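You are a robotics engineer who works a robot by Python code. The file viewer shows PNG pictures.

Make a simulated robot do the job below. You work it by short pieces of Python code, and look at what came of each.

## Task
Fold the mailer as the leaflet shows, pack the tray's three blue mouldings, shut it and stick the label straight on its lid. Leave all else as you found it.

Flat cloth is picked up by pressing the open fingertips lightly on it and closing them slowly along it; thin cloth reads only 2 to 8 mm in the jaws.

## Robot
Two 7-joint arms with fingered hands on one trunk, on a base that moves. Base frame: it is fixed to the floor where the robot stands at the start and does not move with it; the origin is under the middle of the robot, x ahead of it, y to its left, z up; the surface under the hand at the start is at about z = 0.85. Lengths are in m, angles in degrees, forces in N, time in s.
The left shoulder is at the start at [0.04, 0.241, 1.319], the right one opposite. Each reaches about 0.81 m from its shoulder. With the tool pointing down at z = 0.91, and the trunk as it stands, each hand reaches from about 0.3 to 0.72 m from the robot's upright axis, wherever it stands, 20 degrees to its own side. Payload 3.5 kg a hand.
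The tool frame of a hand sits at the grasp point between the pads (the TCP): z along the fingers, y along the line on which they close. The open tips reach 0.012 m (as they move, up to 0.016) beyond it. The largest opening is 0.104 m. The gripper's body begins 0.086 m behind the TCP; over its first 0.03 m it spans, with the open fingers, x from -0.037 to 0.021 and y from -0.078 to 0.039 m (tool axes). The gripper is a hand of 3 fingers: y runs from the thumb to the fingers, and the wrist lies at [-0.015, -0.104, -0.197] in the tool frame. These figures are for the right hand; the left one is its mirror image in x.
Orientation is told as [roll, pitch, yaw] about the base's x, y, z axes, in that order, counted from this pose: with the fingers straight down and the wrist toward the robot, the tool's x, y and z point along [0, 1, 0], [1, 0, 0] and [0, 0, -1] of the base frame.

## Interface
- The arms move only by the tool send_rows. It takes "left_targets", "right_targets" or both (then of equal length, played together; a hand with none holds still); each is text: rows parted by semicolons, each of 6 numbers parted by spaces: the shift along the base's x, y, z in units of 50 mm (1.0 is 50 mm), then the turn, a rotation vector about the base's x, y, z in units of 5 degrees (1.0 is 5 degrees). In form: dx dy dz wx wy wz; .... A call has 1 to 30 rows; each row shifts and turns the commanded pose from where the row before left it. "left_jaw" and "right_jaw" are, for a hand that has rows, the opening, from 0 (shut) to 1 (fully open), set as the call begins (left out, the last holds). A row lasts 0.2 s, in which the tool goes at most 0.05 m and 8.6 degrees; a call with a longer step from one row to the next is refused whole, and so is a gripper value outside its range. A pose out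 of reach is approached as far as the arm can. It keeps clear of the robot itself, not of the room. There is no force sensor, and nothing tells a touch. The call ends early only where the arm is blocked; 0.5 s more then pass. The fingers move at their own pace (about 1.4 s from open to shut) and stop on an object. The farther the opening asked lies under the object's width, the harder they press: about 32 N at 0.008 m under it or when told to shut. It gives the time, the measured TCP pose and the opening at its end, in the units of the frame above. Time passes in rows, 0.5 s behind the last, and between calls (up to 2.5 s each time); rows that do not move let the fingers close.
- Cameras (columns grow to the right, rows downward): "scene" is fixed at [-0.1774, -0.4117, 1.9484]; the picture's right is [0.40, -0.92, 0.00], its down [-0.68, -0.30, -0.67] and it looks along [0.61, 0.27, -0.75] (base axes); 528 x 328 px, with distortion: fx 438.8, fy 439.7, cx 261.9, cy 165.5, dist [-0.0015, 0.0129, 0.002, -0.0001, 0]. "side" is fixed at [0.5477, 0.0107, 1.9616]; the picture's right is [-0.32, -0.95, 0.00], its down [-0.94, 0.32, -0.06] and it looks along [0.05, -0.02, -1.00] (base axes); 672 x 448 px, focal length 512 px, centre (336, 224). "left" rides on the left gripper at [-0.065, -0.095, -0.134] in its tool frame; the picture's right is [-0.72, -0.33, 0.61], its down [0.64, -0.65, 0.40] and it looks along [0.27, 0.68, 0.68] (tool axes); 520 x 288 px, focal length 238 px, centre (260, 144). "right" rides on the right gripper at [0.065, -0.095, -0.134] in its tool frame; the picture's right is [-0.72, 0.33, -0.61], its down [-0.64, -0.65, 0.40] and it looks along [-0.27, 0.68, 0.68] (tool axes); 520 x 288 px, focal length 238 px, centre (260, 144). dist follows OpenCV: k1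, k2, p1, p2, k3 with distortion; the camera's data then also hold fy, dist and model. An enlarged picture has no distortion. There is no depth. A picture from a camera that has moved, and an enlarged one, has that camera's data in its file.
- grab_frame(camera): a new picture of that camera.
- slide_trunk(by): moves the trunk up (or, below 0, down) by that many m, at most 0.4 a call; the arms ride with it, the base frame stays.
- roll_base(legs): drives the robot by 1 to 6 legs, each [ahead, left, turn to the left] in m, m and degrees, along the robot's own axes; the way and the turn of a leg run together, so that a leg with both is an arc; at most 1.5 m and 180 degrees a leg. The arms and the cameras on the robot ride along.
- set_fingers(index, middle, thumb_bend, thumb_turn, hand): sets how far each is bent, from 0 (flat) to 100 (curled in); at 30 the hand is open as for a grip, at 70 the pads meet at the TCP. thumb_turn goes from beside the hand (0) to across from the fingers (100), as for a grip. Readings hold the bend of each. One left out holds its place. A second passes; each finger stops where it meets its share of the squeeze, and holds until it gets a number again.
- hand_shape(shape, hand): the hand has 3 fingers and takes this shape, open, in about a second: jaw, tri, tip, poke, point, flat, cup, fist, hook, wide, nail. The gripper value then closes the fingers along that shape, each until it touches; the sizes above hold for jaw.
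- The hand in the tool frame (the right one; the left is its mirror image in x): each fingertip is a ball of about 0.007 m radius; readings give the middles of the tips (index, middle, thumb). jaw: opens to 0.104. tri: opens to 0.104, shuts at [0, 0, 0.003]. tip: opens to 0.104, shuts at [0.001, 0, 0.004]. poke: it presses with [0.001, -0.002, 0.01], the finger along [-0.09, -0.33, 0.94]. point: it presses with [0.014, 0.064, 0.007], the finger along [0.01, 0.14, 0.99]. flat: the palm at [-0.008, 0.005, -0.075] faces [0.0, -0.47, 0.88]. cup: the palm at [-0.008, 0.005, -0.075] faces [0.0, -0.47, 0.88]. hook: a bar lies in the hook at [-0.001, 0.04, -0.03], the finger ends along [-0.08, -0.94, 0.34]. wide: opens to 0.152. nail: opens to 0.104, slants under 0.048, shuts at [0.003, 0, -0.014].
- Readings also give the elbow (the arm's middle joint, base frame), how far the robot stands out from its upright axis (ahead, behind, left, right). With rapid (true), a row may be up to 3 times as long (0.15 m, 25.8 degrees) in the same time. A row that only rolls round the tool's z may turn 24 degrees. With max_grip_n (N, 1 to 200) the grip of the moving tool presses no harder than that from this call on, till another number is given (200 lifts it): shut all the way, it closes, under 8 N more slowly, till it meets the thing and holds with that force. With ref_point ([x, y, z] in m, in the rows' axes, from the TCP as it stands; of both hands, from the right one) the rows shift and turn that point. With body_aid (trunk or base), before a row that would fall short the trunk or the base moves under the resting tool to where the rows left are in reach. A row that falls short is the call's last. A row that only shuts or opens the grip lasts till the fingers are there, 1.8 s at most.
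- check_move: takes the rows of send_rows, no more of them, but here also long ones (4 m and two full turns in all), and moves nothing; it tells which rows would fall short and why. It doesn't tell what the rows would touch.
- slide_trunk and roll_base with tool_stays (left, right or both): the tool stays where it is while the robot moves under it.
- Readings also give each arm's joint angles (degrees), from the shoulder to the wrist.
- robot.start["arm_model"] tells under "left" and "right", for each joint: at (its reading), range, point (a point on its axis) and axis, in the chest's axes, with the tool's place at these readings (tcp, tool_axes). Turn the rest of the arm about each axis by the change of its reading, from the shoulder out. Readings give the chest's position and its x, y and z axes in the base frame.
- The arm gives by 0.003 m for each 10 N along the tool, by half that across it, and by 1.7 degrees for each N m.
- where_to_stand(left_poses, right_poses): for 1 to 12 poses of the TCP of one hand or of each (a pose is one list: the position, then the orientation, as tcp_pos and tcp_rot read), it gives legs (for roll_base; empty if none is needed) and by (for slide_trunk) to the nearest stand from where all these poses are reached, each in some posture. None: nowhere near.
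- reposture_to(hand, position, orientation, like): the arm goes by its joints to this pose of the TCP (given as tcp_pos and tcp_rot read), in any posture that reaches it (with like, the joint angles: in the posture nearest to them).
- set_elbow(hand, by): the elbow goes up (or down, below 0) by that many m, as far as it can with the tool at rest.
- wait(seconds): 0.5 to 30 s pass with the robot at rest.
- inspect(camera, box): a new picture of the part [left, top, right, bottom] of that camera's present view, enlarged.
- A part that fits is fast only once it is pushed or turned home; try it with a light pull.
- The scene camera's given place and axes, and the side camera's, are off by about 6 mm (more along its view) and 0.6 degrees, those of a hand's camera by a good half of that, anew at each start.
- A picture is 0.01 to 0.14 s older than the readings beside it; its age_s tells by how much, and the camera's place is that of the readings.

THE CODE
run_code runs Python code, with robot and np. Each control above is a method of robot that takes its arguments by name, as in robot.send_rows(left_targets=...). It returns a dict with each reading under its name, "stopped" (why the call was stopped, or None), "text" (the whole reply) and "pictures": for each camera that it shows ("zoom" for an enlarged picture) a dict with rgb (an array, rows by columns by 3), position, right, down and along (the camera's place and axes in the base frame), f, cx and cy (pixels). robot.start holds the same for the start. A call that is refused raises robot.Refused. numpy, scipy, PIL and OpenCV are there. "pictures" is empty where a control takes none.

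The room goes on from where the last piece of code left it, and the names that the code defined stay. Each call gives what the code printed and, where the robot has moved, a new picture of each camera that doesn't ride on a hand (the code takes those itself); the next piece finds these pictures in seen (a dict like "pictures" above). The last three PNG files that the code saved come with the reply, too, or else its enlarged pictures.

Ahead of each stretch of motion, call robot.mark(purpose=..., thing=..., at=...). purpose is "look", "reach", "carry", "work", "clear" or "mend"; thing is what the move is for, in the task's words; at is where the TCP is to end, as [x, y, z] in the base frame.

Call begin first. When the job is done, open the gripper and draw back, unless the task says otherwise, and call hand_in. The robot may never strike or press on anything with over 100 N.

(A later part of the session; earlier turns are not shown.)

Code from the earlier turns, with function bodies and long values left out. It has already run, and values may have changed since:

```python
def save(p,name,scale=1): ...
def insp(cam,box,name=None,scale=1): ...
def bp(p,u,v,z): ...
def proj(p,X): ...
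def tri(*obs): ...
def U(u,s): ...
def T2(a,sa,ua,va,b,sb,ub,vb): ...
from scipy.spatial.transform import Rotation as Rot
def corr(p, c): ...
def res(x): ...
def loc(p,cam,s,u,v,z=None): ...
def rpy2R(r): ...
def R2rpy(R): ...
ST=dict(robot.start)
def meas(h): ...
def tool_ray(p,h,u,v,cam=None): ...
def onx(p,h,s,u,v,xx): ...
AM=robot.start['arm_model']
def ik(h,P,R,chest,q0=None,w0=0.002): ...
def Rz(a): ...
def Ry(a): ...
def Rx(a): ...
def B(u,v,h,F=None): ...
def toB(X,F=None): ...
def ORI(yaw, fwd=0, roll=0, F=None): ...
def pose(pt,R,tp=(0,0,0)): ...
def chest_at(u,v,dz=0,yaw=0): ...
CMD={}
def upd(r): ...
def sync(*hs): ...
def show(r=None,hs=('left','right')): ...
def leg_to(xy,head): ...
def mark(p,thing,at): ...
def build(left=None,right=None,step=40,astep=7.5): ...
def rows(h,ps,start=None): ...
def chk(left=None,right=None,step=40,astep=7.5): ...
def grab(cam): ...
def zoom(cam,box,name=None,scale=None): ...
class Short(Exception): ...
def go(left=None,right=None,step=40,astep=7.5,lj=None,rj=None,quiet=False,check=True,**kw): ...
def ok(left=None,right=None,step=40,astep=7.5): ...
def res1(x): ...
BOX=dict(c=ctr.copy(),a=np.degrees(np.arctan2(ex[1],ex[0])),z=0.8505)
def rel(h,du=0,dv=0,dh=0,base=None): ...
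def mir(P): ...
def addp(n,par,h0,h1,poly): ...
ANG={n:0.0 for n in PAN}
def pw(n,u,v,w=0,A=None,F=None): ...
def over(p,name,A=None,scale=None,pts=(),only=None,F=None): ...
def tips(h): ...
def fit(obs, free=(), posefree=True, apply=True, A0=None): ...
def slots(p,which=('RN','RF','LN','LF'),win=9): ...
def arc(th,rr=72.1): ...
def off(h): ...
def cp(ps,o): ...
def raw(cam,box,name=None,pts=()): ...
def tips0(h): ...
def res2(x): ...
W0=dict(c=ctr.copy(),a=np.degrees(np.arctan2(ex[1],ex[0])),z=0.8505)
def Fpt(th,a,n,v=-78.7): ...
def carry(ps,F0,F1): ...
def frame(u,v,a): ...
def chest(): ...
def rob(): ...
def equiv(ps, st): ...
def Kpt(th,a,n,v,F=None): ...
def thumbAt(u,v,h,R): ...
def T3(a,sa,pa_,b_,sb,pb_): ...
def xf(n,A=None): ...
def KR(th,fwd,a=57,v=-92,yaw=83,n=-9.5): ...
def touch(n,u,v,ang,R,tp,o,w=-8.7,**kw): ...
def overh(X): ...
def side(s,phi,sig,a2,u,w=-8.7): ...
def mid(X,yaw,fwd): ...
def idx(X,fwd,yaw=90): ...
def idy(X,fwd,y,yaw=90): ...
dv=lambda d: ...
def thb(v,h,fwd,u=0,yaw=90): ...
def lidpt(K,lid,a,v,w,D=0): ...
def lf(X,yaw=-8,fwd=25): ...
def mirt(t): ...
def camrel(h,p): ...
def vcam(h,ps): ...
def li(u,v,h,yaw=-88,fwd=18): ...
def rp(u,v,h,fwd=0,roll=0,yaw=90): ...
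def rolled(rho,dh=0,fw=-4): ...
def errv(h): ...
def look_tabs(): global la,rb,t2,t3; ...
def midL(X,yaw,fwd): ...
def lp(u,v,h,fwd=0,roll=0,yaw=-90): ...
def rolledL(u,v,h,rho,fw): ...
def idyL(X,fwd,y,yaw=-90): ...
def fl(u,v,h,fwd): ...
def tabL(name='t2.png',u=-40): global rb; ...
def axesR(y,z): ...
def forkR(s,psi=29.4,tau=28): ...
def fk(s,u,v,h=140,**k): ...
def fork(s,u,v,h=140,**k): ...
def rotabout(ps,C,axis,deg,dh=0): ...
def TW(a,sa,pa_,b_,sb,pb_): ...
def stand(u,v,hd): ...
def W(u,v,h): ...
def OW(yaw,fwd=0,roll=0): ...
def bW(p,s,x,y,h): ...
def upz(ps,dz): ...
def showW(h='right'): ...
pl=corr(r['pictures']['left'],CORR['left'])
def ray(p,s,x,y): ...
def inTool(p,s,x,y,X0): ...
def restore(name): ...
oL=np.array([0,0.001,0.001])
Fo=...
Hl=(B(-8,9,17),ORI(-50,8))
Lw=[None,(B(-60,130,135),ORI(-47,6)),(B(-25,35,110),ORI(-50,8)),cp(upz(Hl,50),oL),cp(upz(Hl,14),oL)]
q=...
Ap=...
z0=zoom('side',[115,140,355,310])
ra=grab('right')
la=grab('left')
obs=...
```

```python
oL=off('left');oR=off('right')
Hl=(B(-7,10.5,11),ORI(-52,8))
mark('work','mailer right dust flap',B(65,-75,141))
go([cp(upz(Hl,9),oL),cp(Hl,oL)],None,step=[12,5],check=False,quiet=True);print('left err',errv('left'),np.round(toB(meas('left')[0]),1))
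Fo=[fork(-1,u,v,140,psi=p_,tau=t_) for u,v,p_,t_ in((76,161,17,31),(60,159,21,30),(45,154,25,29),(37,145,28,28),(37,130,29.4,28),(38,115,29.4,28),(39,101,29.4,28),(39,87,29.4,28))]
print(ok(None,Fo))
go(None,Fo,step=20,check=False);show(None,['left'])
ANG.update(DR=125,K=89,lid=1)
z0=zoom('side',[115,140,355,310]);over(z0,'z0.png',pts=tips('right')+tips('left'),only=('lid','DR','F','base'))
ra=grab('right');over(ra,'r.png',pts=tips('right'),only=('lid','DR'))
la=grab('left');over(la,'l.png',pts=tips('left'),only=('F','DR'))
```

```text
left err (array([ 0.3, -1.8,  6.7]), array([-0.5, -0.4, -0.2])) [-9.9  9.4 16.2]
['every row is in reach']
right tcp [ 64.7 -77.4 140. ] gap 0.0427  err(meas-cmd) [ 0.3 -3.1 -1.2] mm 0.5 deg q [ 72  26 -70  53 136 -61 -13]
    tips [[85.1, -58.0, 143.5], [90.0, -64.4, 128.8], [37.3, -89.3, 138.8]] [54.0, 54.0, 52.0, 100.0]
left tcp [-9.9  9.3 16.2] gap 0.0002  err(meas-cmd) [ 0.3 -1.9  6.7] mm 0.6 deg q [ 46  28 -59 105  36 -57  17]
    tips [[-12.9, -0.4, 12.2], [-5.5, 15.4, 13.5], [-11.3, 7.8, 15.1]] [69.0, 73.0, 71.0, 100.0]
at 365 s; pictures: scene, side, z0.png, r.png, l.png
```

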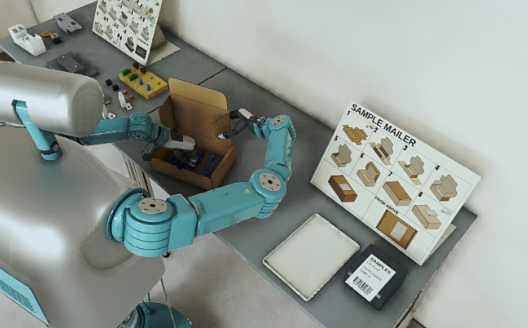

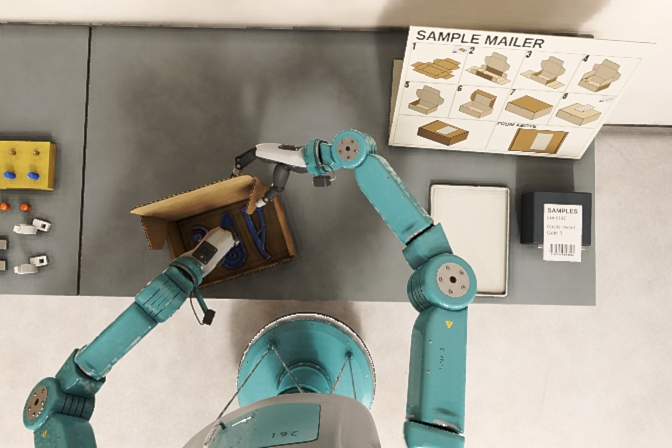

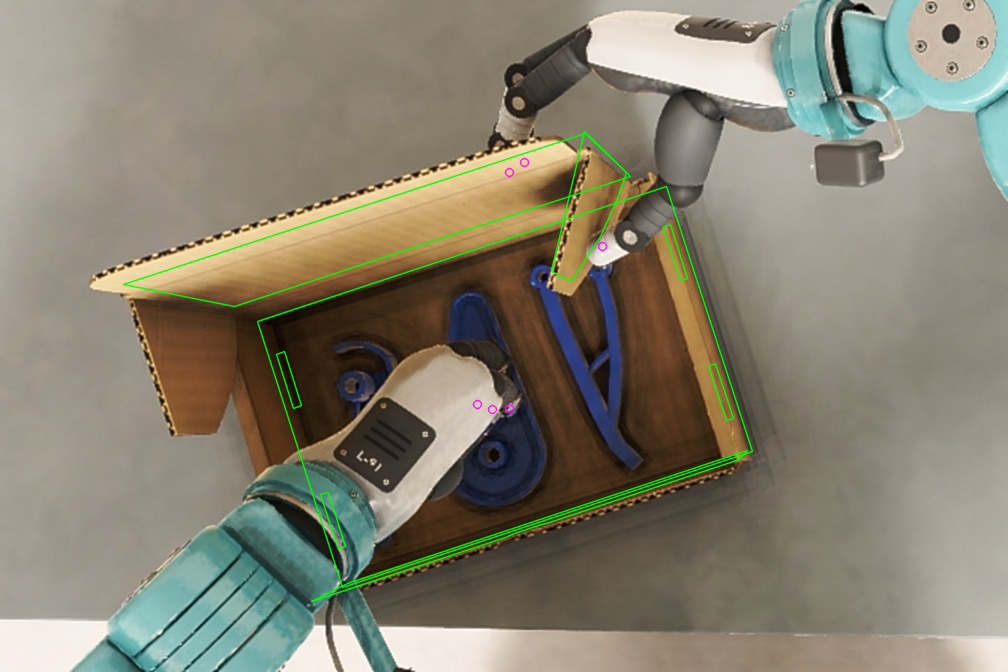

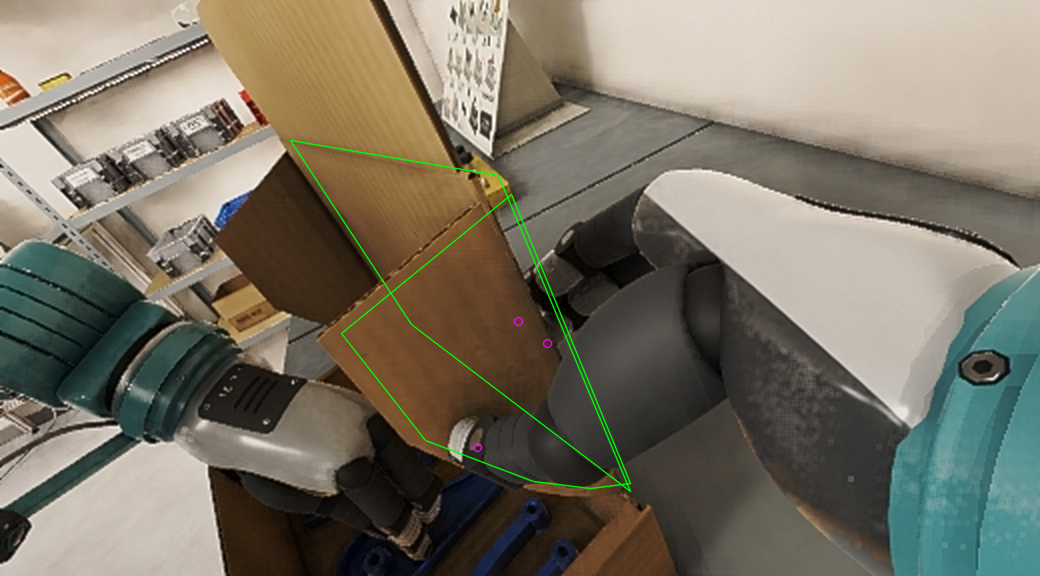

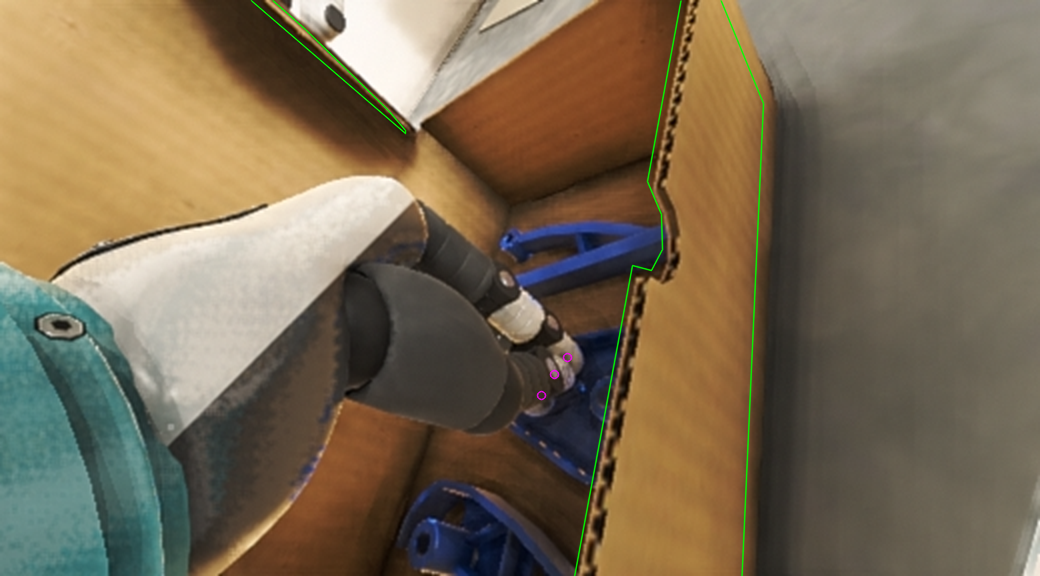

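```python
obs=[(z0,1.5,737,467,'F',-148.6,-114.7,0),(z0,1.5,738,457,'OR',-77.5,-190.8,0),(z0,1.5,173,434,'DL',269,170,0),(z0,1.5,217,434,'DL',213.8,170,0),(z0,1.5,125,297,'lid',298,106.8,0),(z0,1.5,644,176,'K',149,-114.7,0),(z0,1.5,551,289,'DR',269,-170,0),(z0,1.5,568,294,'DR',213.8,-170,0),(z0,1.5,586,154,'DR',291.3,-106.8,0),
(la,2,776,100,'F',-76.5,-114.7,-1.2),(la,2,662,183,'F',-148.6,-11,0),(la,2,641,278,'F',-148.6,11,0),(ra,2,320,337,'DR',269,-170,0),(ra,2,475,205,'DR',291.3,-106.8,0),(ra,2,217,232,'DL',269,170,0)]
fit(obs,('F','K','lid','DL','DR'))
over(z0,'z0.png',pts=tips('right')+tips('left'),only=('lid','DR','DL','F','base'));show()
```

```text
pose [-28.  -70.9] 17.54 {'F': 86.1, 'K': 91.8, 'lid': -1.1, 'DL': 84.3, 'DR': 126.9} res mm [-1.   1.   1.7  0.9  0.   0.1 -1.6 -0.4 -1.4 -1.2 -0.1  2.3 -0.9 -1.3  0.1 -0.3  1.  -2.2 -0.4  1.5 -0.7  1.2  0.3 -0.2  0.6  2.1  2.7  1.3 -0.7  6.1]
left tcp [-8.9  6.7 16.2] gap 0.0002  err(meas-cmd) [ 0.3 -1.9  6.7] mm 0.6 deg q [ 46  28 -59 105  36 -57  17]
    tips [[-11.8, -3.0, 12.2], [-4.6, 12.8, 13.5], [-10.3, 5.2, 15.1]] [69.0, 73.0, 71.0, 100.0]
right tcp [ 66.6 -79.2 140. ] gap 0.0427  err(meas-cmd) [ 0.4 -3.  -1.2] mm 0.5 deg q [ 72  26 -70  53 136 -61 -13]
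    tips [[86.8, -59.6, 143.5], [91.7, -66.0, 128.8], [39.3, -91.4, 138.8]] [54.0, 54.0, 52.0, 100.0]
at 365 s; pictures: z0.png
```

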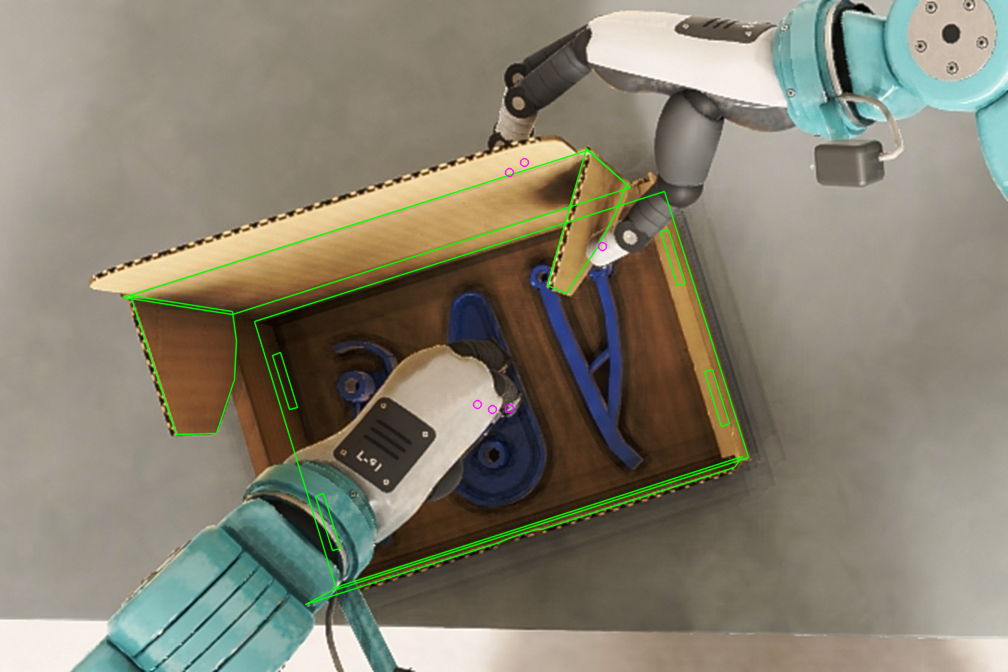

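```python
def crease(lam,A=None):
    A=dict(A or ANG);A['lid']=lam-(A['K']-90);return pl('lid',298,0,0,A)
def tk(phi,r=52,v=-30,roll=35,lam=0,ph=None,n=0):
    C=crease(lam);a=np.radians(lam+phi);d=np.array([-np.sin(a),0,np.cos(a)]);nn=np.array([np.cos(a),0,np.sin(a)])
    b=np.radians(lam+(phi if ph is None else ph));d2=np.array([-np.sin(b),0,np.cos(b)]);n2=np.array([np.cos(b),0,np.sin(b)])
    R_=axesR(n2,-d2*np.cos(np.radians(roll))+np.array([0,1,0])*np.sin(np.radians(roll)))
    X=C+d*r+nn*n;return (B(X[0],v,X[2]),R_)
A_=dict(ANG);ANG.update(K=90.8,lid=-1.9)
print(crease(-1.1),crease(0))
for roll in(20,35,50):
    q=ST['right_joint angles'];print('roll',roll)
    for phi,ph in((0,0),(30,28),(60,54),(98,85)):
        p_=tk(phi,roll=roll,ph=ph);q,e,el=ik('right',*p_,chest(),q)
        wr=p_[0]+p_[1]@np.array([-.015,-.104,-.197])
        print(phi,np.round(q),round(e,1),'tcp',np.round(toB(p_[0])),'wrist',np.round(toB(wr)),'cam',np.round(toB(vcam('right',p_)['position'])),'thumbbase',np.round(toB(p_[0]+p_[1]@np.array([0,-.078,-.1]))),'elbow',np.round(toB(el)))
P,R=meas('left');print('left wrist',np.round(toB(P+R@np.array([.015,-.104,-.197]))),'cam',np.round(toB(vcam('left',(P,R))['position'])),'knuckle',np.round(toB(P+R@np.array([0,.039,-.086]))),'robot',np.round(toB(W(*rob()[:2],0))))
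```

```text
[ 77.79475292   0.         223.05138799] [ 74.93427436   0.         223.07170529]
roll 20
0 [ 97.  23. -74.  92.  66. -73.  70.] 0.0 tcp [ 75. -30. 275.] wrist [ -29. -111.  455.] cam [-25. -15. 427.] thumbbase [ -3. -64. 369.] elbow [-176. -337.  379.]
30 [ 86.  32. -76. 120.  25. -71.  87.] 0.0 tcp [ 49. -30. 268.] wrist [-127. -111.  378.] cam [-110.  -15.  355.] thumbbase [-64. -64. 314.] elbow [-200. -376.  323.]
60 [ 71.  35. -84. 127. -23. -69.  97.] 0.0 tcp [ 30. -30. 249.] wrist [-177. -111.  271.] cam [-151.  -15.  257.] thumbbase [-92. -64. 241.] elbow [-229. -386.  256.]
98 [  66.   30. -102.  108.  -76.  -76.  122.] 0.0 tcp [ 23. -30. 216.] wrist [-165. -111.  128.] cam [-136.  -15.  130.] thumbbase [-77. -64. 146.] elbow [-235. -366.  221.]
roll 35
0 [ 87.  29. -66.  96.  66. -64.  71.] 0.0 tcp [ 75. -30. 275.] wrist [ -29. -155.  428.] cam [-25. -55. 425.] thumbbase [ -3. -87. 357.] elbow [-191. -364.  334.]
30 [ 70.  36. -62. 119.  26. -55.  81.] 0.0 tcp [ 49. -30. 268.] wrist [-115. -155.  354.] cam [-110.  -55.  354.] thumbbase [-58. -87. 304.] elbow [-231. -394.  264.]
60 [ 45.  35. -55. 124. -18. -38.  84.] 0.0 tcp [ 30. -30. 249.] wrist [-155. -155.  255.] cam [-150.  -55.  257.] thumbbase [-82. -87. 234.] elbow [-294. -384.  172.]
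98 [ 54.  36. -84. 104. -95. -52. 144.] 0.0 tcp [ 23. -30. 216.] wrist [-138. -155.  126.] cam [-135.  -55.  130.] thumbbase [-65. -87. 145.] elbow [-277. -389.  192.]
roll 50
0 [ 77.  32. -58.  98.  68. -54.  71.] 0.0 tcp [ 75. -30. 275.] wrist [ -29. -191.  390.] cam [-25. -93. 414.] thumbbase [  -3. -107.  339.] elbow [-211. -380.  290.]
30 [ 57.  36. -50. 115.  35. -39.  71.] 0.0 tcp [ 49. -30. 268.] wrist [ -97. -191.  321.] cam [-104.  -93.  344.] thumbbase [ -50. -107.  288.] elbow [-260. -394.  218.]
60 [ 35.  31. -40. 116.  12. -15.  58.] 0.0 tcp [ 30. -30. 249.] wrist [-124. -191.  233.] cam [-141.  -93.  250.] thumbbase [ -68. -107.  224.] elbow [-321. -369.  142.]
98 [ 26.  22. -37.  96.   2.  29.  38.] 0.0 tcp [ 23. -30. 216.] wrist [-100. -191.  122.] cam [-123.  -93.  129.] thumbbase [ -47. -107.  144.] elbow [-346. -325.  106.]
left wrist [-79. 120. 195.] cam [-130.   58.  139.] knuckle [  7. -13. 107.] robot [-491.   29.    0.]
at 365 s; pictures: none, as the robot has not moved
```

```python
oR=np.array([0.0005,-0.0005,0.0])
go(None,[rel('right',0.5,4.5,0)],step=10,check=False,quiet=True)
T0=tk(0,r=52,v=-35,roll=25,lam=-1.1,ph=0)
way=[fork(-1,44,120),fork(-1,48,136,168,psi=20,tau=33),tk(0,r=22,v=-122,roll=48,lam=-1.1),tk(0,r=52,v=-80,roll=34,lam=-1.1),cp(T0,oR)]
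arcT=[cp(tk(phi,r=52,v=-35,roll=25,lam=0,ph=ph),oR) for phi,ph in((15,13),(30,26),(45,38),(60,49),(75,59),(88,68),(98,75))]
print(ok(None,way+arcT))
mark('reach','mailer tuck',T0[0])
go(None,way,step=[25,35,42,35,25],astep=8,check=False)
z0=zoom('side',[115,140,355,310]);over(z0,'z0.png',pts=tips('right'),only=('T','DR','F','base'))
ra=grab('right');over(ra,'r.png',pts=tips('right'),only=('T','DR'))
```

```text
['every row is in reach']
right tcp [ 74.5 -32.3 273.6] gap 0.0407  err(meas-cmd) [-3.8  2.2 -1.4] mm 0.6 deg q [ 118   26 -105   93   84  -48   77]
    tips [[101.8, -25.0, 271.9], [102.6, -40.2, 264.8], [46.4, -30.9, 271.4]] [54.0, 54.0, 54.0, 100.0]
at 372 s; pictures: scene, side, z0.png, r.png
```

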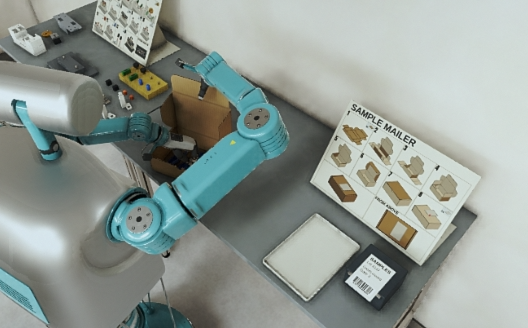

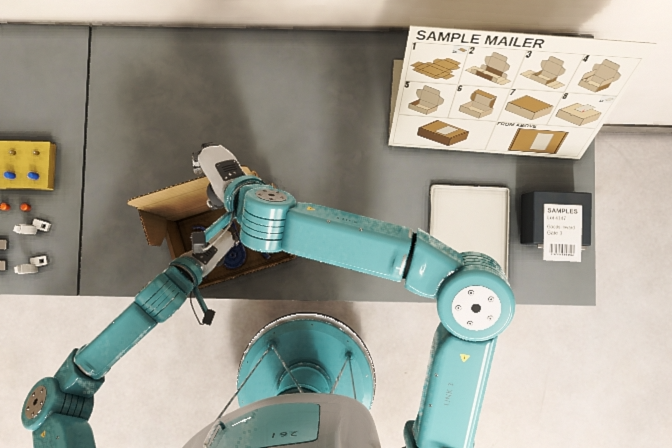

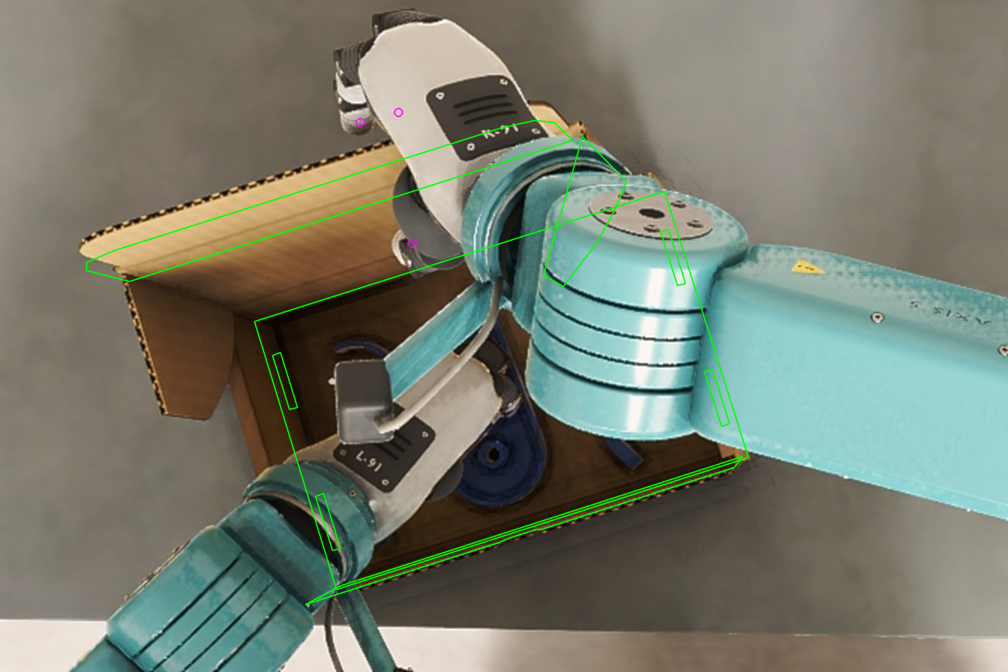

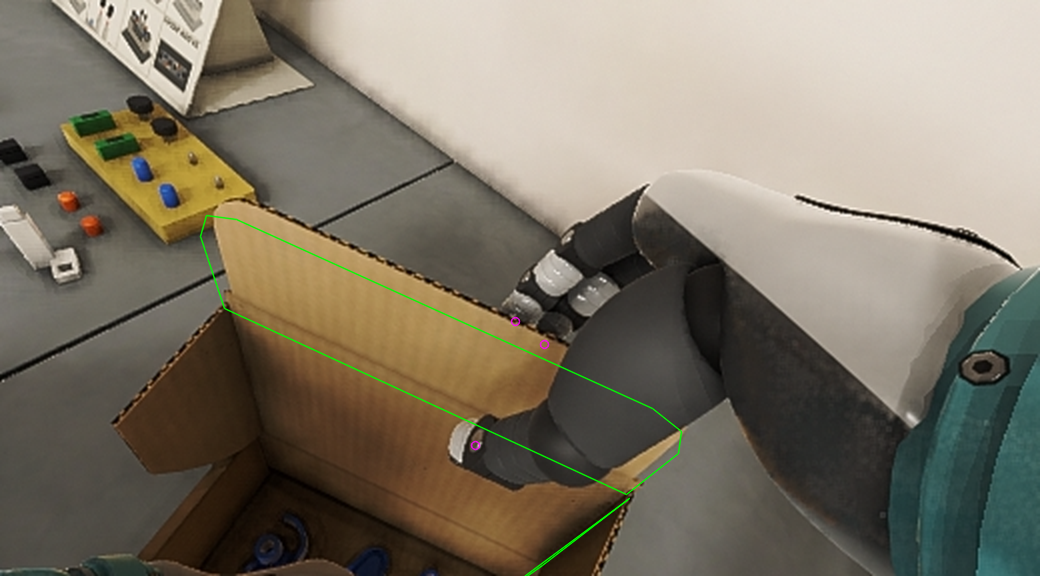

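```python
obs=[(z0,1.5,737,467,'F',-148.6,-114.7,0),(z0,1.5,163,413,'DL',269,170,0),(z0,1.5,210,419,'DL',213.8,170,0),(z0,1.5,116,271,'lid',298,106.8,0),(z0,1.5,583,129,'DR',291.3,-106.8,0),(z0,1.5,103,228,'T',364.5,82,0),(z0,1.5,232,316,'lid',149,106.8,0),
(ra,2,114,422,'DL',269,170,0),(ra,2,150,471,'DL',213.8,170,0),(ra,2,224,291,'lid',298,106.8,0),(ra,2,254,203,'T',364.5,82,0),(ra,2,628,499,'DR',291.3,-106.8,0)]
ANG.update(DR=86)
fit(obs,('K','lid','DL','T'))
print('crease',np.round(pl('lid',298,0),1),'pinch',np.round(pl('T',350,-35),1),'hinge',np.round(pl('lid',149,0),1));show(None,['right'])
over(ra,'r.png',pts=tips('right'),only=('T','DR','DL','lid'))
```

```text
pose [-26.7 -69.4] 16.93 {'K': 94.0, 'lid': -8.0, 'DL': 85.1, 'T': 0.3} res mm [-3.   1.   0.1  0.2 -1.4  1.6 -0.9 -1.2 -0.5  0.3  1.6 -0.4 -0.4 -2.4 -0.2  1.6 -0.7  3.1  1.3  1.4  0.6  0.9  1.3 -2.6]
crease [ 81.1   0.  222.6] pinch [ 84.3 -35.  274.5] hinge [71.3  0.  73.9]
right tcp [ 73.1 -32.5 273.6] gap 0.0407  err(meas-cmd) [-3.8  2.2 -1.4] mm 0.6 deg q [ 118   26 -105   93   84  -48   77]
    tips [[100.3, -25.0, 271.9], [101.3, -40.1, 264.8], [45.0, -31.4, 271.4]] [54.0, 54.0, 54.0, 100.0]
at 372 s; pictures: r.png
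```

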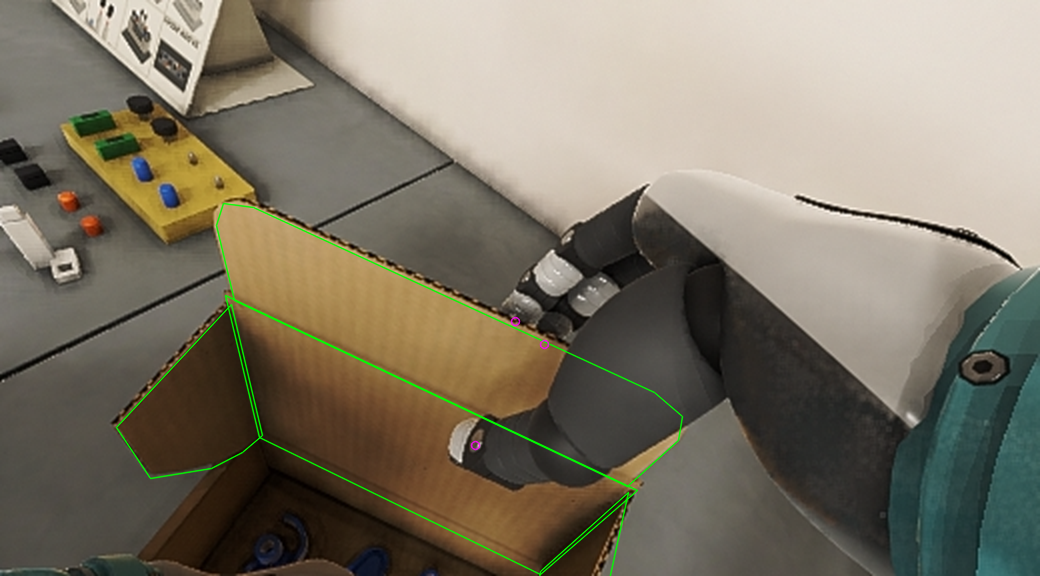

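```python
ANG.update(K=91.0,lid=-4.5)
oR=off('right')
T0=tk(0,r=52,v=-35,roll=25,lam=-2.5,ph=0)
mark('work','mailer tuck',tk(98,v=-35,roll=25,ph=75)[0])
go(None,[cp(T0,oR),None,None,None],rj=0,max_grip_n=14,check=False)
o1=oR*0.5
arcT=[cp(tk(phi,r=52,v=-35,roll=25,lam=l_,ph=ph),o_) for phi,ph,l_,o_ in((17,16,-2,oR),(31,28,-1.5,oR),(45,39,-1,o1),(60,50,-1,o1))]
go(None,arcT,step=14,astep=7,check=False)
ra=grab('right');ANG.update(T=60,lid=-2);over(ra,'r.png',pts=tips('right'),only=('T','DR','DL','lid'))
z0=zoom('side',[115,140,355,310]);over(z0,'z0.png',pts=tips('right'),only=('T','DL','F','base'))
```

```text
right tcp [ 84.4 -36.9 274.4] gap 0.0082  err(meas-cmd) [-2.9  0.2 -1.9] mm 0.1 deg q [ 117   25 -104   88   87  -50   73]
    tips [[91.0, -30.4, 273.2], [92.7, -44.6, 265.5], [71.6, -35.3, 272.1]] [70.0, 69.0, 64.0, 100.0]
right tcp [ 32.9 -37.3 259.9] gap 0.0  err(meas-cmd) [-1.8 -1.2  9.3] mm 1.2 deg q [  96   37 -108  127  -17  -67  121]
    tips [[38.2, -30.2, 262.6], [42.5, -44.7, 258.3], [29.2, -35.1, 254.0]] [68.0, 70.0, 69.0, 100.0]
at 377 s; pictures: scene, side, r.png, z0.png
```

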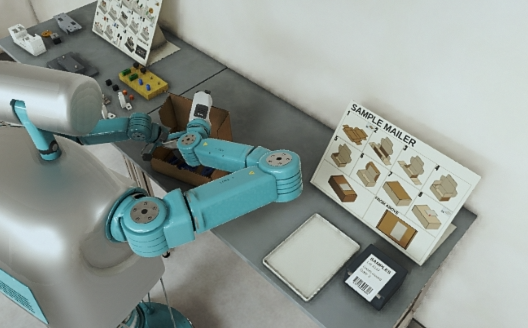

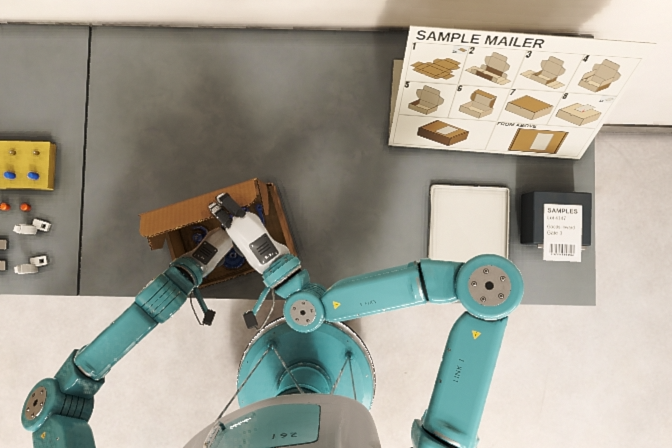

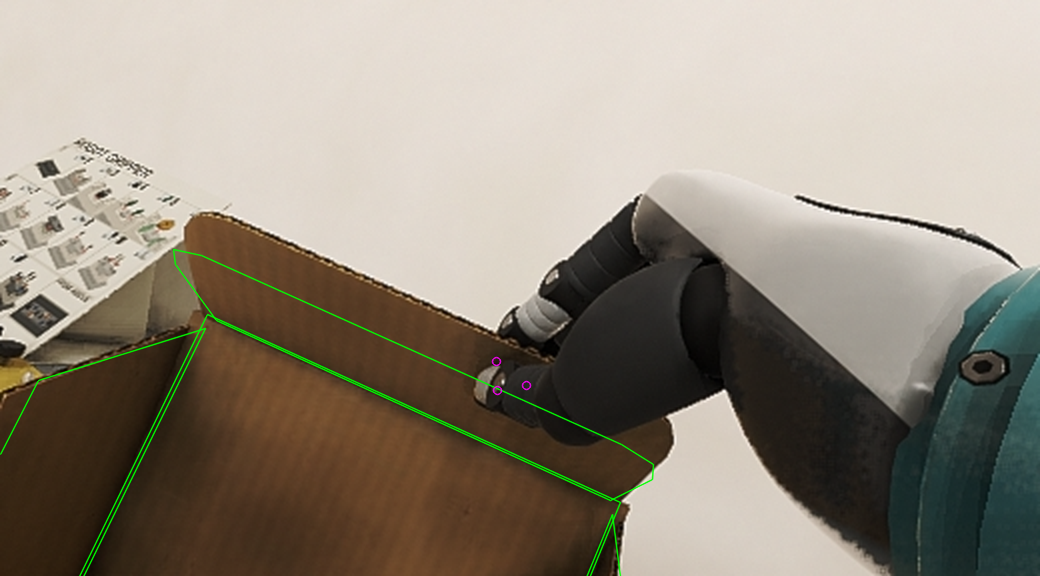

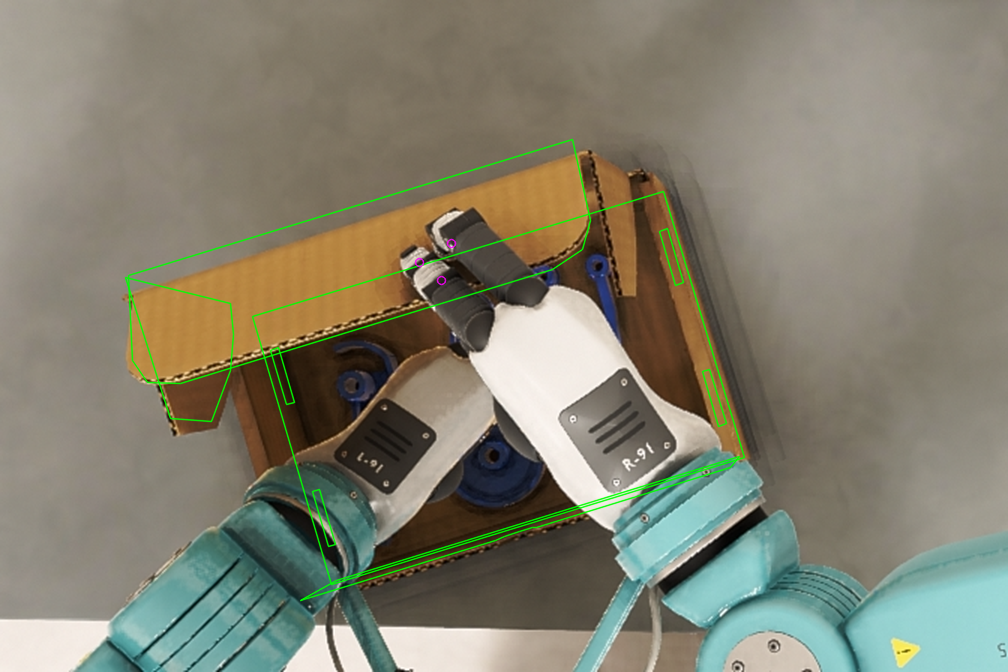

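```python
upd(robot.wait(seconds=0.5));show();print(ST['chest position'],errv('right'))
obs=[(z0,1.5,737,467,'F',-148.6,-114.7,0),(z0,1.5,174,434,'DL',269,170,0),(z0,1.5,217,429,'DL',213.8,170,0),(z0,1.5,124,298,'lid',298,106.8,0),(z0,1.5,588,151,'lid',298,-106.8,0),(z0,1.5,163,381,'T',364.5,82,0),(z0,1.5,560,260,'T',364.5,-82,0),(z0,1.5,620,295,'DR',269,-170,0),(z0,1.5,636,296,'DR',213.8,-170,0),(z0,1.5,644,174,'K',149,-114.7,0),
(ra,2,194,311,'lid',298,106.8,0),(ra,2,218,213,'T',364.5,82,0),(ra,2,627,504,'lid',298,-106.8,0),(ra,2,37,380,'DL',269,170,0)]
fit(obs,('K','lid','DL','DR','T'))
print('crease',np.round(pl('lid',298,0),1),'pinch',np.round(pl('T',350,-35),1),'hinge',np.round(pl('lid',149,0),1))
```

```text
left tcp [-9.8  5.3 17.3] gap 0.0002  err(meas-cmd) [ 1.4 -2.2  7.8] mm 0.6 deg q [ 46  28 -60 105  36 -56  18]
    tips [[-12.5, -4.5, 13.3], [-5.5, 11.4, 14.6], [-11.1, 3.8, 16.2]] [69.0, 73.0, 71.0, 100.0]
right tcp [ 32.9 -36.4 258.8] gap 0.0  err(meas-cmd) [-1.7 -0.3  8.2] mm 1.0 deg q [  96   37 -108  127  -17  -67  121]
    tips [[38.3, -29.3, 261.5], [42.4, -44.2, 256.8], [28.9, -34.8, 252.3]] [69.0, 70.0, 69.0, 100.0]
[0.1909, 0.2414, 1.2236] (array([-1.7, -0.3,  8.2]), array([ 0.5, -0.9,  0.2]))
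pose [-27.2 -70.6] 17.27 {'K': 91.0, 'lid': 0.5, 'DL': 86.8, 'DR': 97.2, 'T': 45.0} res mm [-1.6  0.8  2.4 -1.2  1.  -0.1 -0.8 -2.1 -0.4 -1.2  3.  -1.3 -5.3 -0.1  0.3 -1.3 -0.4  0.7 -0.1  2.   2.   1.5  1.3  4.5 -1.4  1.7 -6.6  4.1]
crease [ 70.9   0.  223. ] pinch [ 33.1 -35.  258.7] hinge [75.1  0.  74.1]
at 380 s; pictures: scene, side
```

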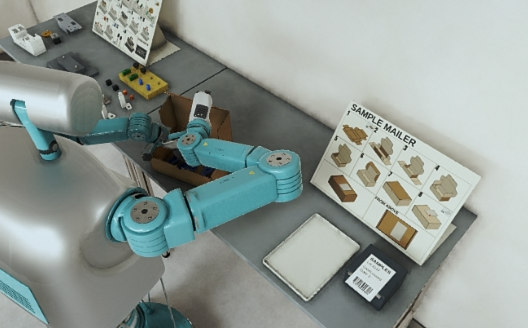

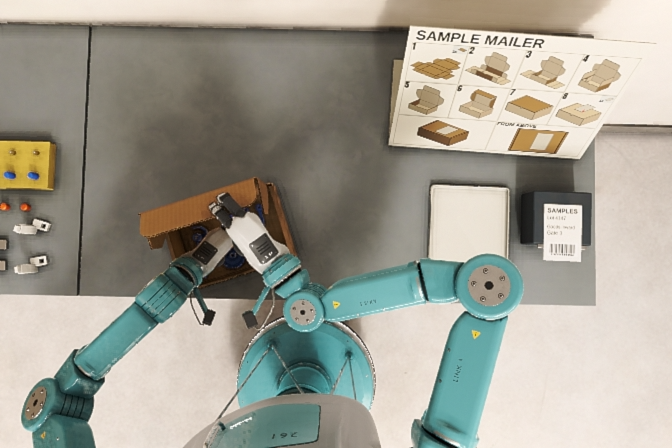

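```python
ANG.update(K=91.0)
o1=Rz(BOX['a'])@np.array([-0.002,0,-0.0005])
arcT=[cp(tk(phi,r=52,v=-36,roll=25,lam=l_,ph=ph),o1) for phi,ph,l_ in((56,56,-1),(69,68,-5),(83,81,-10),(97,94,-14))]
q=ST['right_joint angles']
for p_ in arcT:
    q,e,el=ik('right',*p_,chest(),q);wr=p_[0]+p_[1]@np.array([-.015,-.104,-.197])
    print(np.round(q),round(e,1),'tcp',np.round(toB(p_[0])),'wrist',np.round(toB(wr)),'cam',np.round(toB(vcam('right',p_)['position'])),'thumbbase',np.round(toB(p_[0]+p_[1]@np.array([0,-.078,-.1]))))
go(None,arcT,step=12,astep=6);show(None,['left'])
ra=grab('right');ANG.update(T=97,lid=-15);over(ra,'r.png',pts=tips('right'),only=('T','DR','DL','lid'))
z0=zoom('side',[115,140,355,310]);over(z0,'z0.png',pts=tips('right'),only=('T','DL','F','base'))
```

```text
[  94.   36. -109.  125.  -26.  -68.  123.] 0.0 tcp [ 37. -36. 253.] wrist [-164. -133.  267.] cam [-145.  -35.  259.] thumbbase [-82. -78. 241.]
[  89.   35. -111.  120.  -39.  -70.  126.] 0.0 tcp [ 43. -36. 246.] wrist [-158. -133.  231.] cam [-138.  -35.  226.] thumbbase [-73. -78. 217.]
[  86.   32. -114.  113.  -52.  -73.  131.] 0.0 tcp [ 53. -36. 237.] wrist [-144. -133.  194.] cam [-124.  -35.  192.] thumbbase [-58. -78. 192.]
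[  82.   29. -116.  104.  -64.  -77.  136.] 0.0 tcp [ 61. -36. 226.] wrist [-127. -133.  153.] cam [-106.  -35.  154.] thumbbase [-42. -78. 164.]
right tcp [ 58.8 -36.3 229.9] gap 0.0  err(meas-cmd) [-2.3 -0.3  4.3] mm 1.1 deg q [  81   30 -114  105  -65  -76  136]
    tips [[62.0, -29.2, 235.0], [67.9, -44.1, 233.1], [59.0, -34.4, 222.8]] [69.0, 70.0, 69.0, 100.0]
left tcp [-8.9  6.5 17.3] gap 0.0002  err(meas-cmd) [ 1.3 -2.1  7.8] mm 0.6 deg q [ 46  28 -60 105  36 -56  18]
    tips [[-11.7, -3.3, 13.3], [-4.5, 12.5, 14.6], [-10.2, 4.9, 16.2]] [69.0, 73.0, 71.0, 100.0]
at 385 s; pictures: scene, side, r.png, z0.png
```

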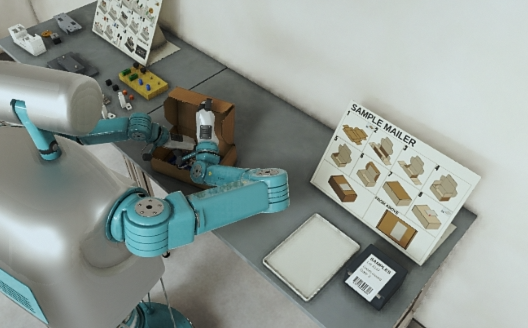

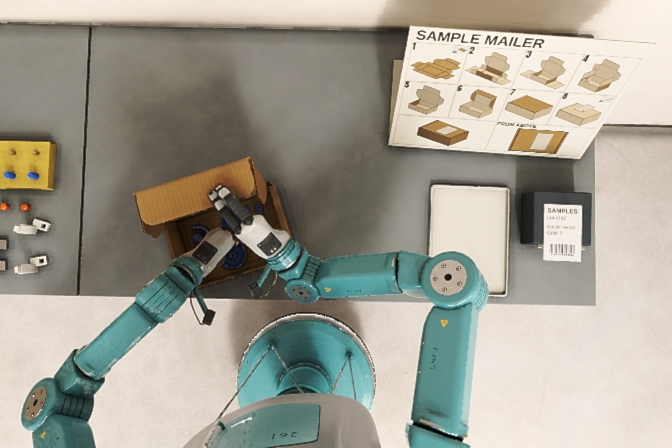

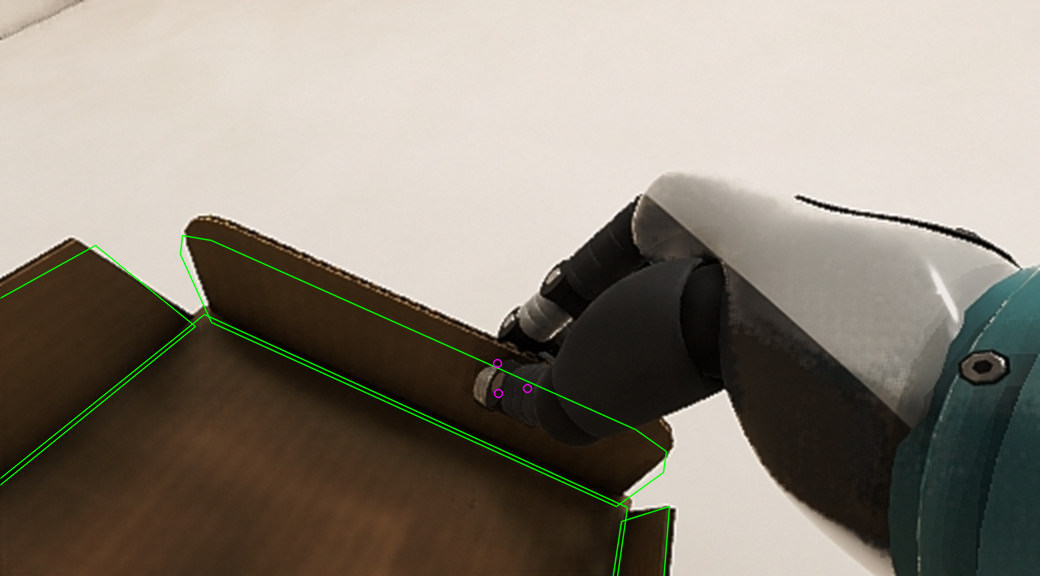

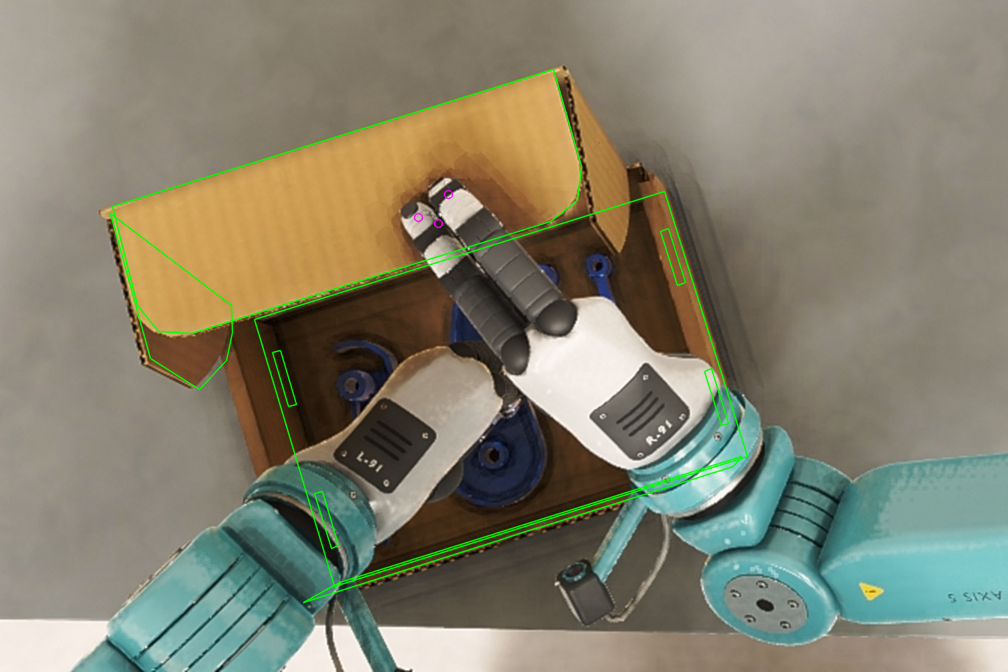

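```python
TH=(0,-0.0356,0.003);THL=(0,-0.0382,0.003)
def thR(u,v,h,R_): return pose(B(u,v,h),R_,TH)
def stopL(u,v,h,**k): return pose(B(u,v,h),forkR(1,**{'tau':38,**k}),THL)
def clo(lam,phi,r,f,v=72,yaw=15,n=8.2):
    C=crease(lam);a=np.radians(lam+phi);X=C+np.array([-np.sin(a),0,np.cos(a)])*r+np.array([np.cos(a),0,np.sin(a)])*n
    return thR(X[0],v,X[2],ORI(yaw,f))
CL=[(-2,55,52,10),(10,60,51,10),(25,67,49,13),(40,72,47,17),(50,78,45,20),(56,90,43,23),(59,102,41.5,25),(62,107,41,25),(67,106,41,25),(71,102,41,25)]
back=[cp(tk(phi,r=52,v=-36,roll=25,lam=l_,ph=ph),o1) for phi,ph,l_ in((83,81,-10),(69,68,-5),(57,56,-2))]
outR=[tk(57,r=86,v=-42,roll=24,lam=-2,ph=52),thR(-12,-25,288,ORI(8,32,-14)),thR(25,50,288,ORI(14,13)),clo(-2,55,52,10,n=22)]
outL=[(B(-14,18,58),ORI(-52,8)),(B(-30,75,108),ORI(-54,8)),(B(-22,165,112),ORI(-68,14,-10)),stopL(30,195,62,psi=32,tau=44),stopL(33,150,47),stopL(27,133,45)]
for yaw,v in((15,72),(25,72)):
  q=ST['right_joint angles'];print('yaw',yaw)
  for c_ in CL[::3]+[CL[7]]:
    p_=clo(*c_,v=v,yaw=yaw);q,e,el=ik('right',*p_,chest(),q);wr=p_[0]+p_[1]@np.array([-.015,-.104,-.197])
    print(c_,np.round(q),round(e,1),'tcp',np.round(toB(p_[0])),'wrist',np.round(toB(wr)),'r',round(np.linalg.norm(wr[:2]-np.array(ST['robot x, y, heading'][:2]))*1000),'cam',np.round(toB(vcam('right',p_)['position'])),'elbow',np.round(toB(el)))
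q=ST['left_joint angles']
for p_ in outL:
    q,e,el=ik('left',*p_,chest(),q);wr=p_[0]+p_[1]@np.array([.015,-.104,-.197]);print(np.round(q),round(e,1),'tcp',np.round(toB(p_[0])),'wrist',np.round(toB(wr)),'cam',np.round(toB(vcam('left',p_)['position'])),'idx',np.round(toB(p_[0]+p_[1]@np.array([-.006,.038,.004]))),'thumb',np.round(toB(p_[0]+p_[1]@np.array(THL))),'W0 wrist',np.round(toB(wr,W0)))
print([round(Rot.from_matrix(a[1].T@b[1]).magnitude()*57.3) for a,b in zip(outL,outL[1:])],[round(Rot.from_matrix(a[1].T@b[1]).magnitude()*57.3) for a,b in zip([back[-1]]+outR,outR)])
print(ok([None]*3+outL,back+[outR[0],None,None]+outR[1:]+[clo(*c_) for c_ in CL]))
```

```text
yaw 15
(-2, 55, 52, 10) [ 94.  -0. -71.  81.  44. -81.  56.] 0.0 tcp [ 77.  81. 270.] wrist [-51.  31. 446.] r 441 cam [-58. 113. 388.] elbow [-152. -217.  364.]
(40, 72, 47, 17) [ 81.   6. -81. 114.  25. -93.  77.] 0.0 tcp [-36.  81. 191.] wrist [-183.   25.  349.] r 309 cam [-184.  109.  293.] elbow [-163. -249.  296.]
(59, 102, 41.5, 25) [ 75.   8. -93. 116.   6. -90.  85.] 0.0 tcp [-44.  80. 132.] wrist [-212.   20.  266.] r 281 cam [-205.  105.  214.] elbow [-178. -258.  256.]
(71, 102, 41, 25) [ 72.   9. -96. 115.   2. -88.  87.] 0.0 tcp [-49.  80. 100.] wrist [-217.   20.  235.] r 276 cam [-209.  105.  183.] elbow [-185. -259.  241.]
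(62, 107, 41, 25) [ 74.   9. -94. 115.   5. -89.  86.] 0.0 tcp [-43.  80. 123.] wrist [-210.   20.  257.] r 282 cam [-203.  105.  205.] elbow [-179. -259.  252.]
yaw 25
(-2, 55, 52, 10) [ 94.   2. -71.  81.  50. -74.  46.] 0.0 tcp [ 75.  87. 270.] wrist [-43.  15. 446.] r 450 cam [-64.  94. 388.] elbow [-153. -229.  364.]
(40, 72, 47, 17) [ 80.  10. -79. 115.  27. -84.  69.] 0.0 tcp [-38.  86. 191.] wrist [-174.    6.  349.] r 320 cam [-188.   88.  293.] elbow [-168. -268.  290.]
(59, 102, 41.5, 25) [ 71.  13. -89. 118.   6. -79.  75.] 0.0 tcp [-46.  85. 132.] wrist [-201.   -4.  266.] r 293 cam [-208.   82.  214.] elbow [-189. -283.  242.]
(71, 102, 41, 25) [ 68.  14. -92. 116.   2. -76.  77.] 0.0 tcp [-51.  85. 100.] wrist [-206.   -4.  235.] r 289 cam [-213.   82.  183.] elbow [-198. -284.  226.]
(62, 107, 41, 25) [ 70.  13. -90. 117.   5. -77.  76.] 0.0 tcp [-44.  85. 123.] wrist [-199.   -4.  257.] r 295 cam [-207.   82.  205.] elbow [-191. -283.  238.]
[ 50.  31. -58. 111.  40. -62.  18.] 0.0 tcp [-14.  18.  58.] wrist [-82. 130. 239.] cam [-134.   69.  182.] idx [  5. -16.  59.] thumb [-37.  47.  50.] W0 wrist [-145.   29.  239.]
[ 51.  42. -53. 121.  52. -65.  16.] 0.0 tcp [-30.  75. 108.] wrist [-95. 189. 289.] cam [-148.  130.  232.] idx [-12.  41. 109.] thumb [-52. 105. 100.] W0 wrist [-174.   82.  289.]
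[ 39.  50. -31. 106.  93. -65. -30.] 0.0 tcp [-22. 165. 112.] wrist [-32. 320. 273.] cam [-105.  270.  232.] idx [-14. 128. 118.] thumb [-36. 199. 100.] W0 wrist [-152.  225.  273.]
[ 46.  37. -33.  69.  99. -67. -10.] 0.0 tcp [ 64. 177.  64.] wrist [ 56. 361. 190.] cam [ 12. 275. 206.] idx [ 92. 150.  66.] thumb [ 30. 195.  62.] W0 wrist [-81. 290. 190.]
[ 45.  32. -33.  65. 100. -63.  -9.] 0.0 tcp [ 67. 133.  49.] wrist [ 58. 328. 158.] cam [ 19. 242. 184.] idx [ 97. 109.  51.] thumb [ 33. 150.  47.] W0 wrist [-69. 259. 158.]
[ 44.  31. -34.  68.  98. -61.  -6.] 0.0 tcp [ 61. 116.  47.] wrist [ 52. 311. 156.] cam [ 13. 225. 182.] idx [91. 92. 49.] thumb [ 27. 133.  45.] W0 wrist [-70. 241. 156.]
[2, 20, 49, 7, 0] [4, 38, 26, 3]
['every row is in reach']
at 387 s; pictures: scene, side
```

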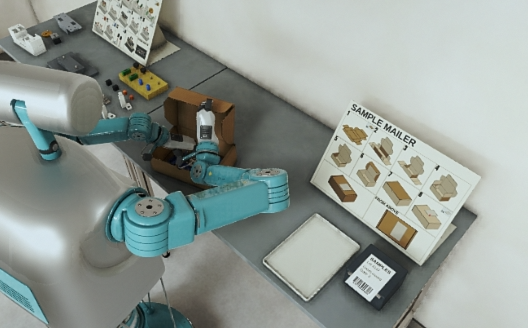

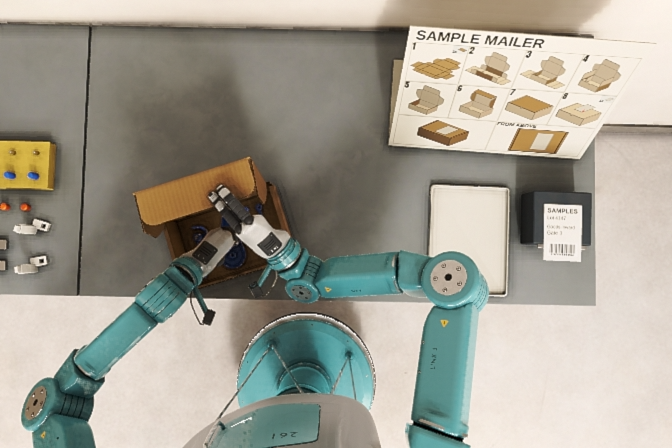

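```python
outL=[(B(-14,18,58),ORI(-52,8)),(B(-30,75,108),ORI(-54,8)),(B(-24,186,112),ORI(-68,14,-10)),stopL(30,205,64,psi=32,tau=44),stopL(36,155,47),stopL(31,137,45)]
go(None,back,step=16,astep=7.5,check=False,quiet=True);print(errv('right'))
mark('clear','mailer tuck',outR[0][0])
go(None,[None],rj=0.55,check=False,quiet=True)
go(outL[:3],[outR[0],None,None],step=[22,40,45],astep=8,check=False,quiet=True)
mark('reach','mailer lid',outR[-1][0])
go(outL[3:],outR[1:],step=[42,35,20],astep=8.5,lj=0.6,check=False)
ANG.update(T=55,lid=-4)
z0=zoom('side',[95,130,335,300]);over(z0,'z0.png',pts=tips('right')+tips('left'),only=('T','DL','F','base'))
ra=grab('right');over(ra,'r.png',pts=tips('right'),only=('T','DR','DL','F'))
la=grab('left');over(la,'l.png',pts=tips('left'),only=('OL','DL','lid'))
```

```text
(array([-1.9, -1.8, -0.2]), array([-0. ,  0.2,  0.1]))
left tcp [ 66.8 118.   44. ] gap 0.0599  err(meas-cmd) [ 1.4 -2.3 -2.8] mm 0.3 deg q [ 50  35 -46  66 110 -56 -10]
    tips [[97.0, 93.2, 46.3], [101.4, 102.3, 32.9], [31.4, 135.0, 41.7]] [46.0, 46.0, 48.0, 100.0]
right tcp [ 87.6  80.3 276.5] gap 0.0565  err(meas-cmd) [ 2.7 -0.6 -4.5] mm 0.2 deg q [108   2 -89  78  60 -69  63]
    tips [[119.6, 95.4, 277.6], [124.5, 79.2, 278.3], [54.3, 70.8, 266.9]] [48.0, 48.0, 49.0, 100.0]
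at 399 s; pictures: scene, side, z0.png, r.png, l.png
```

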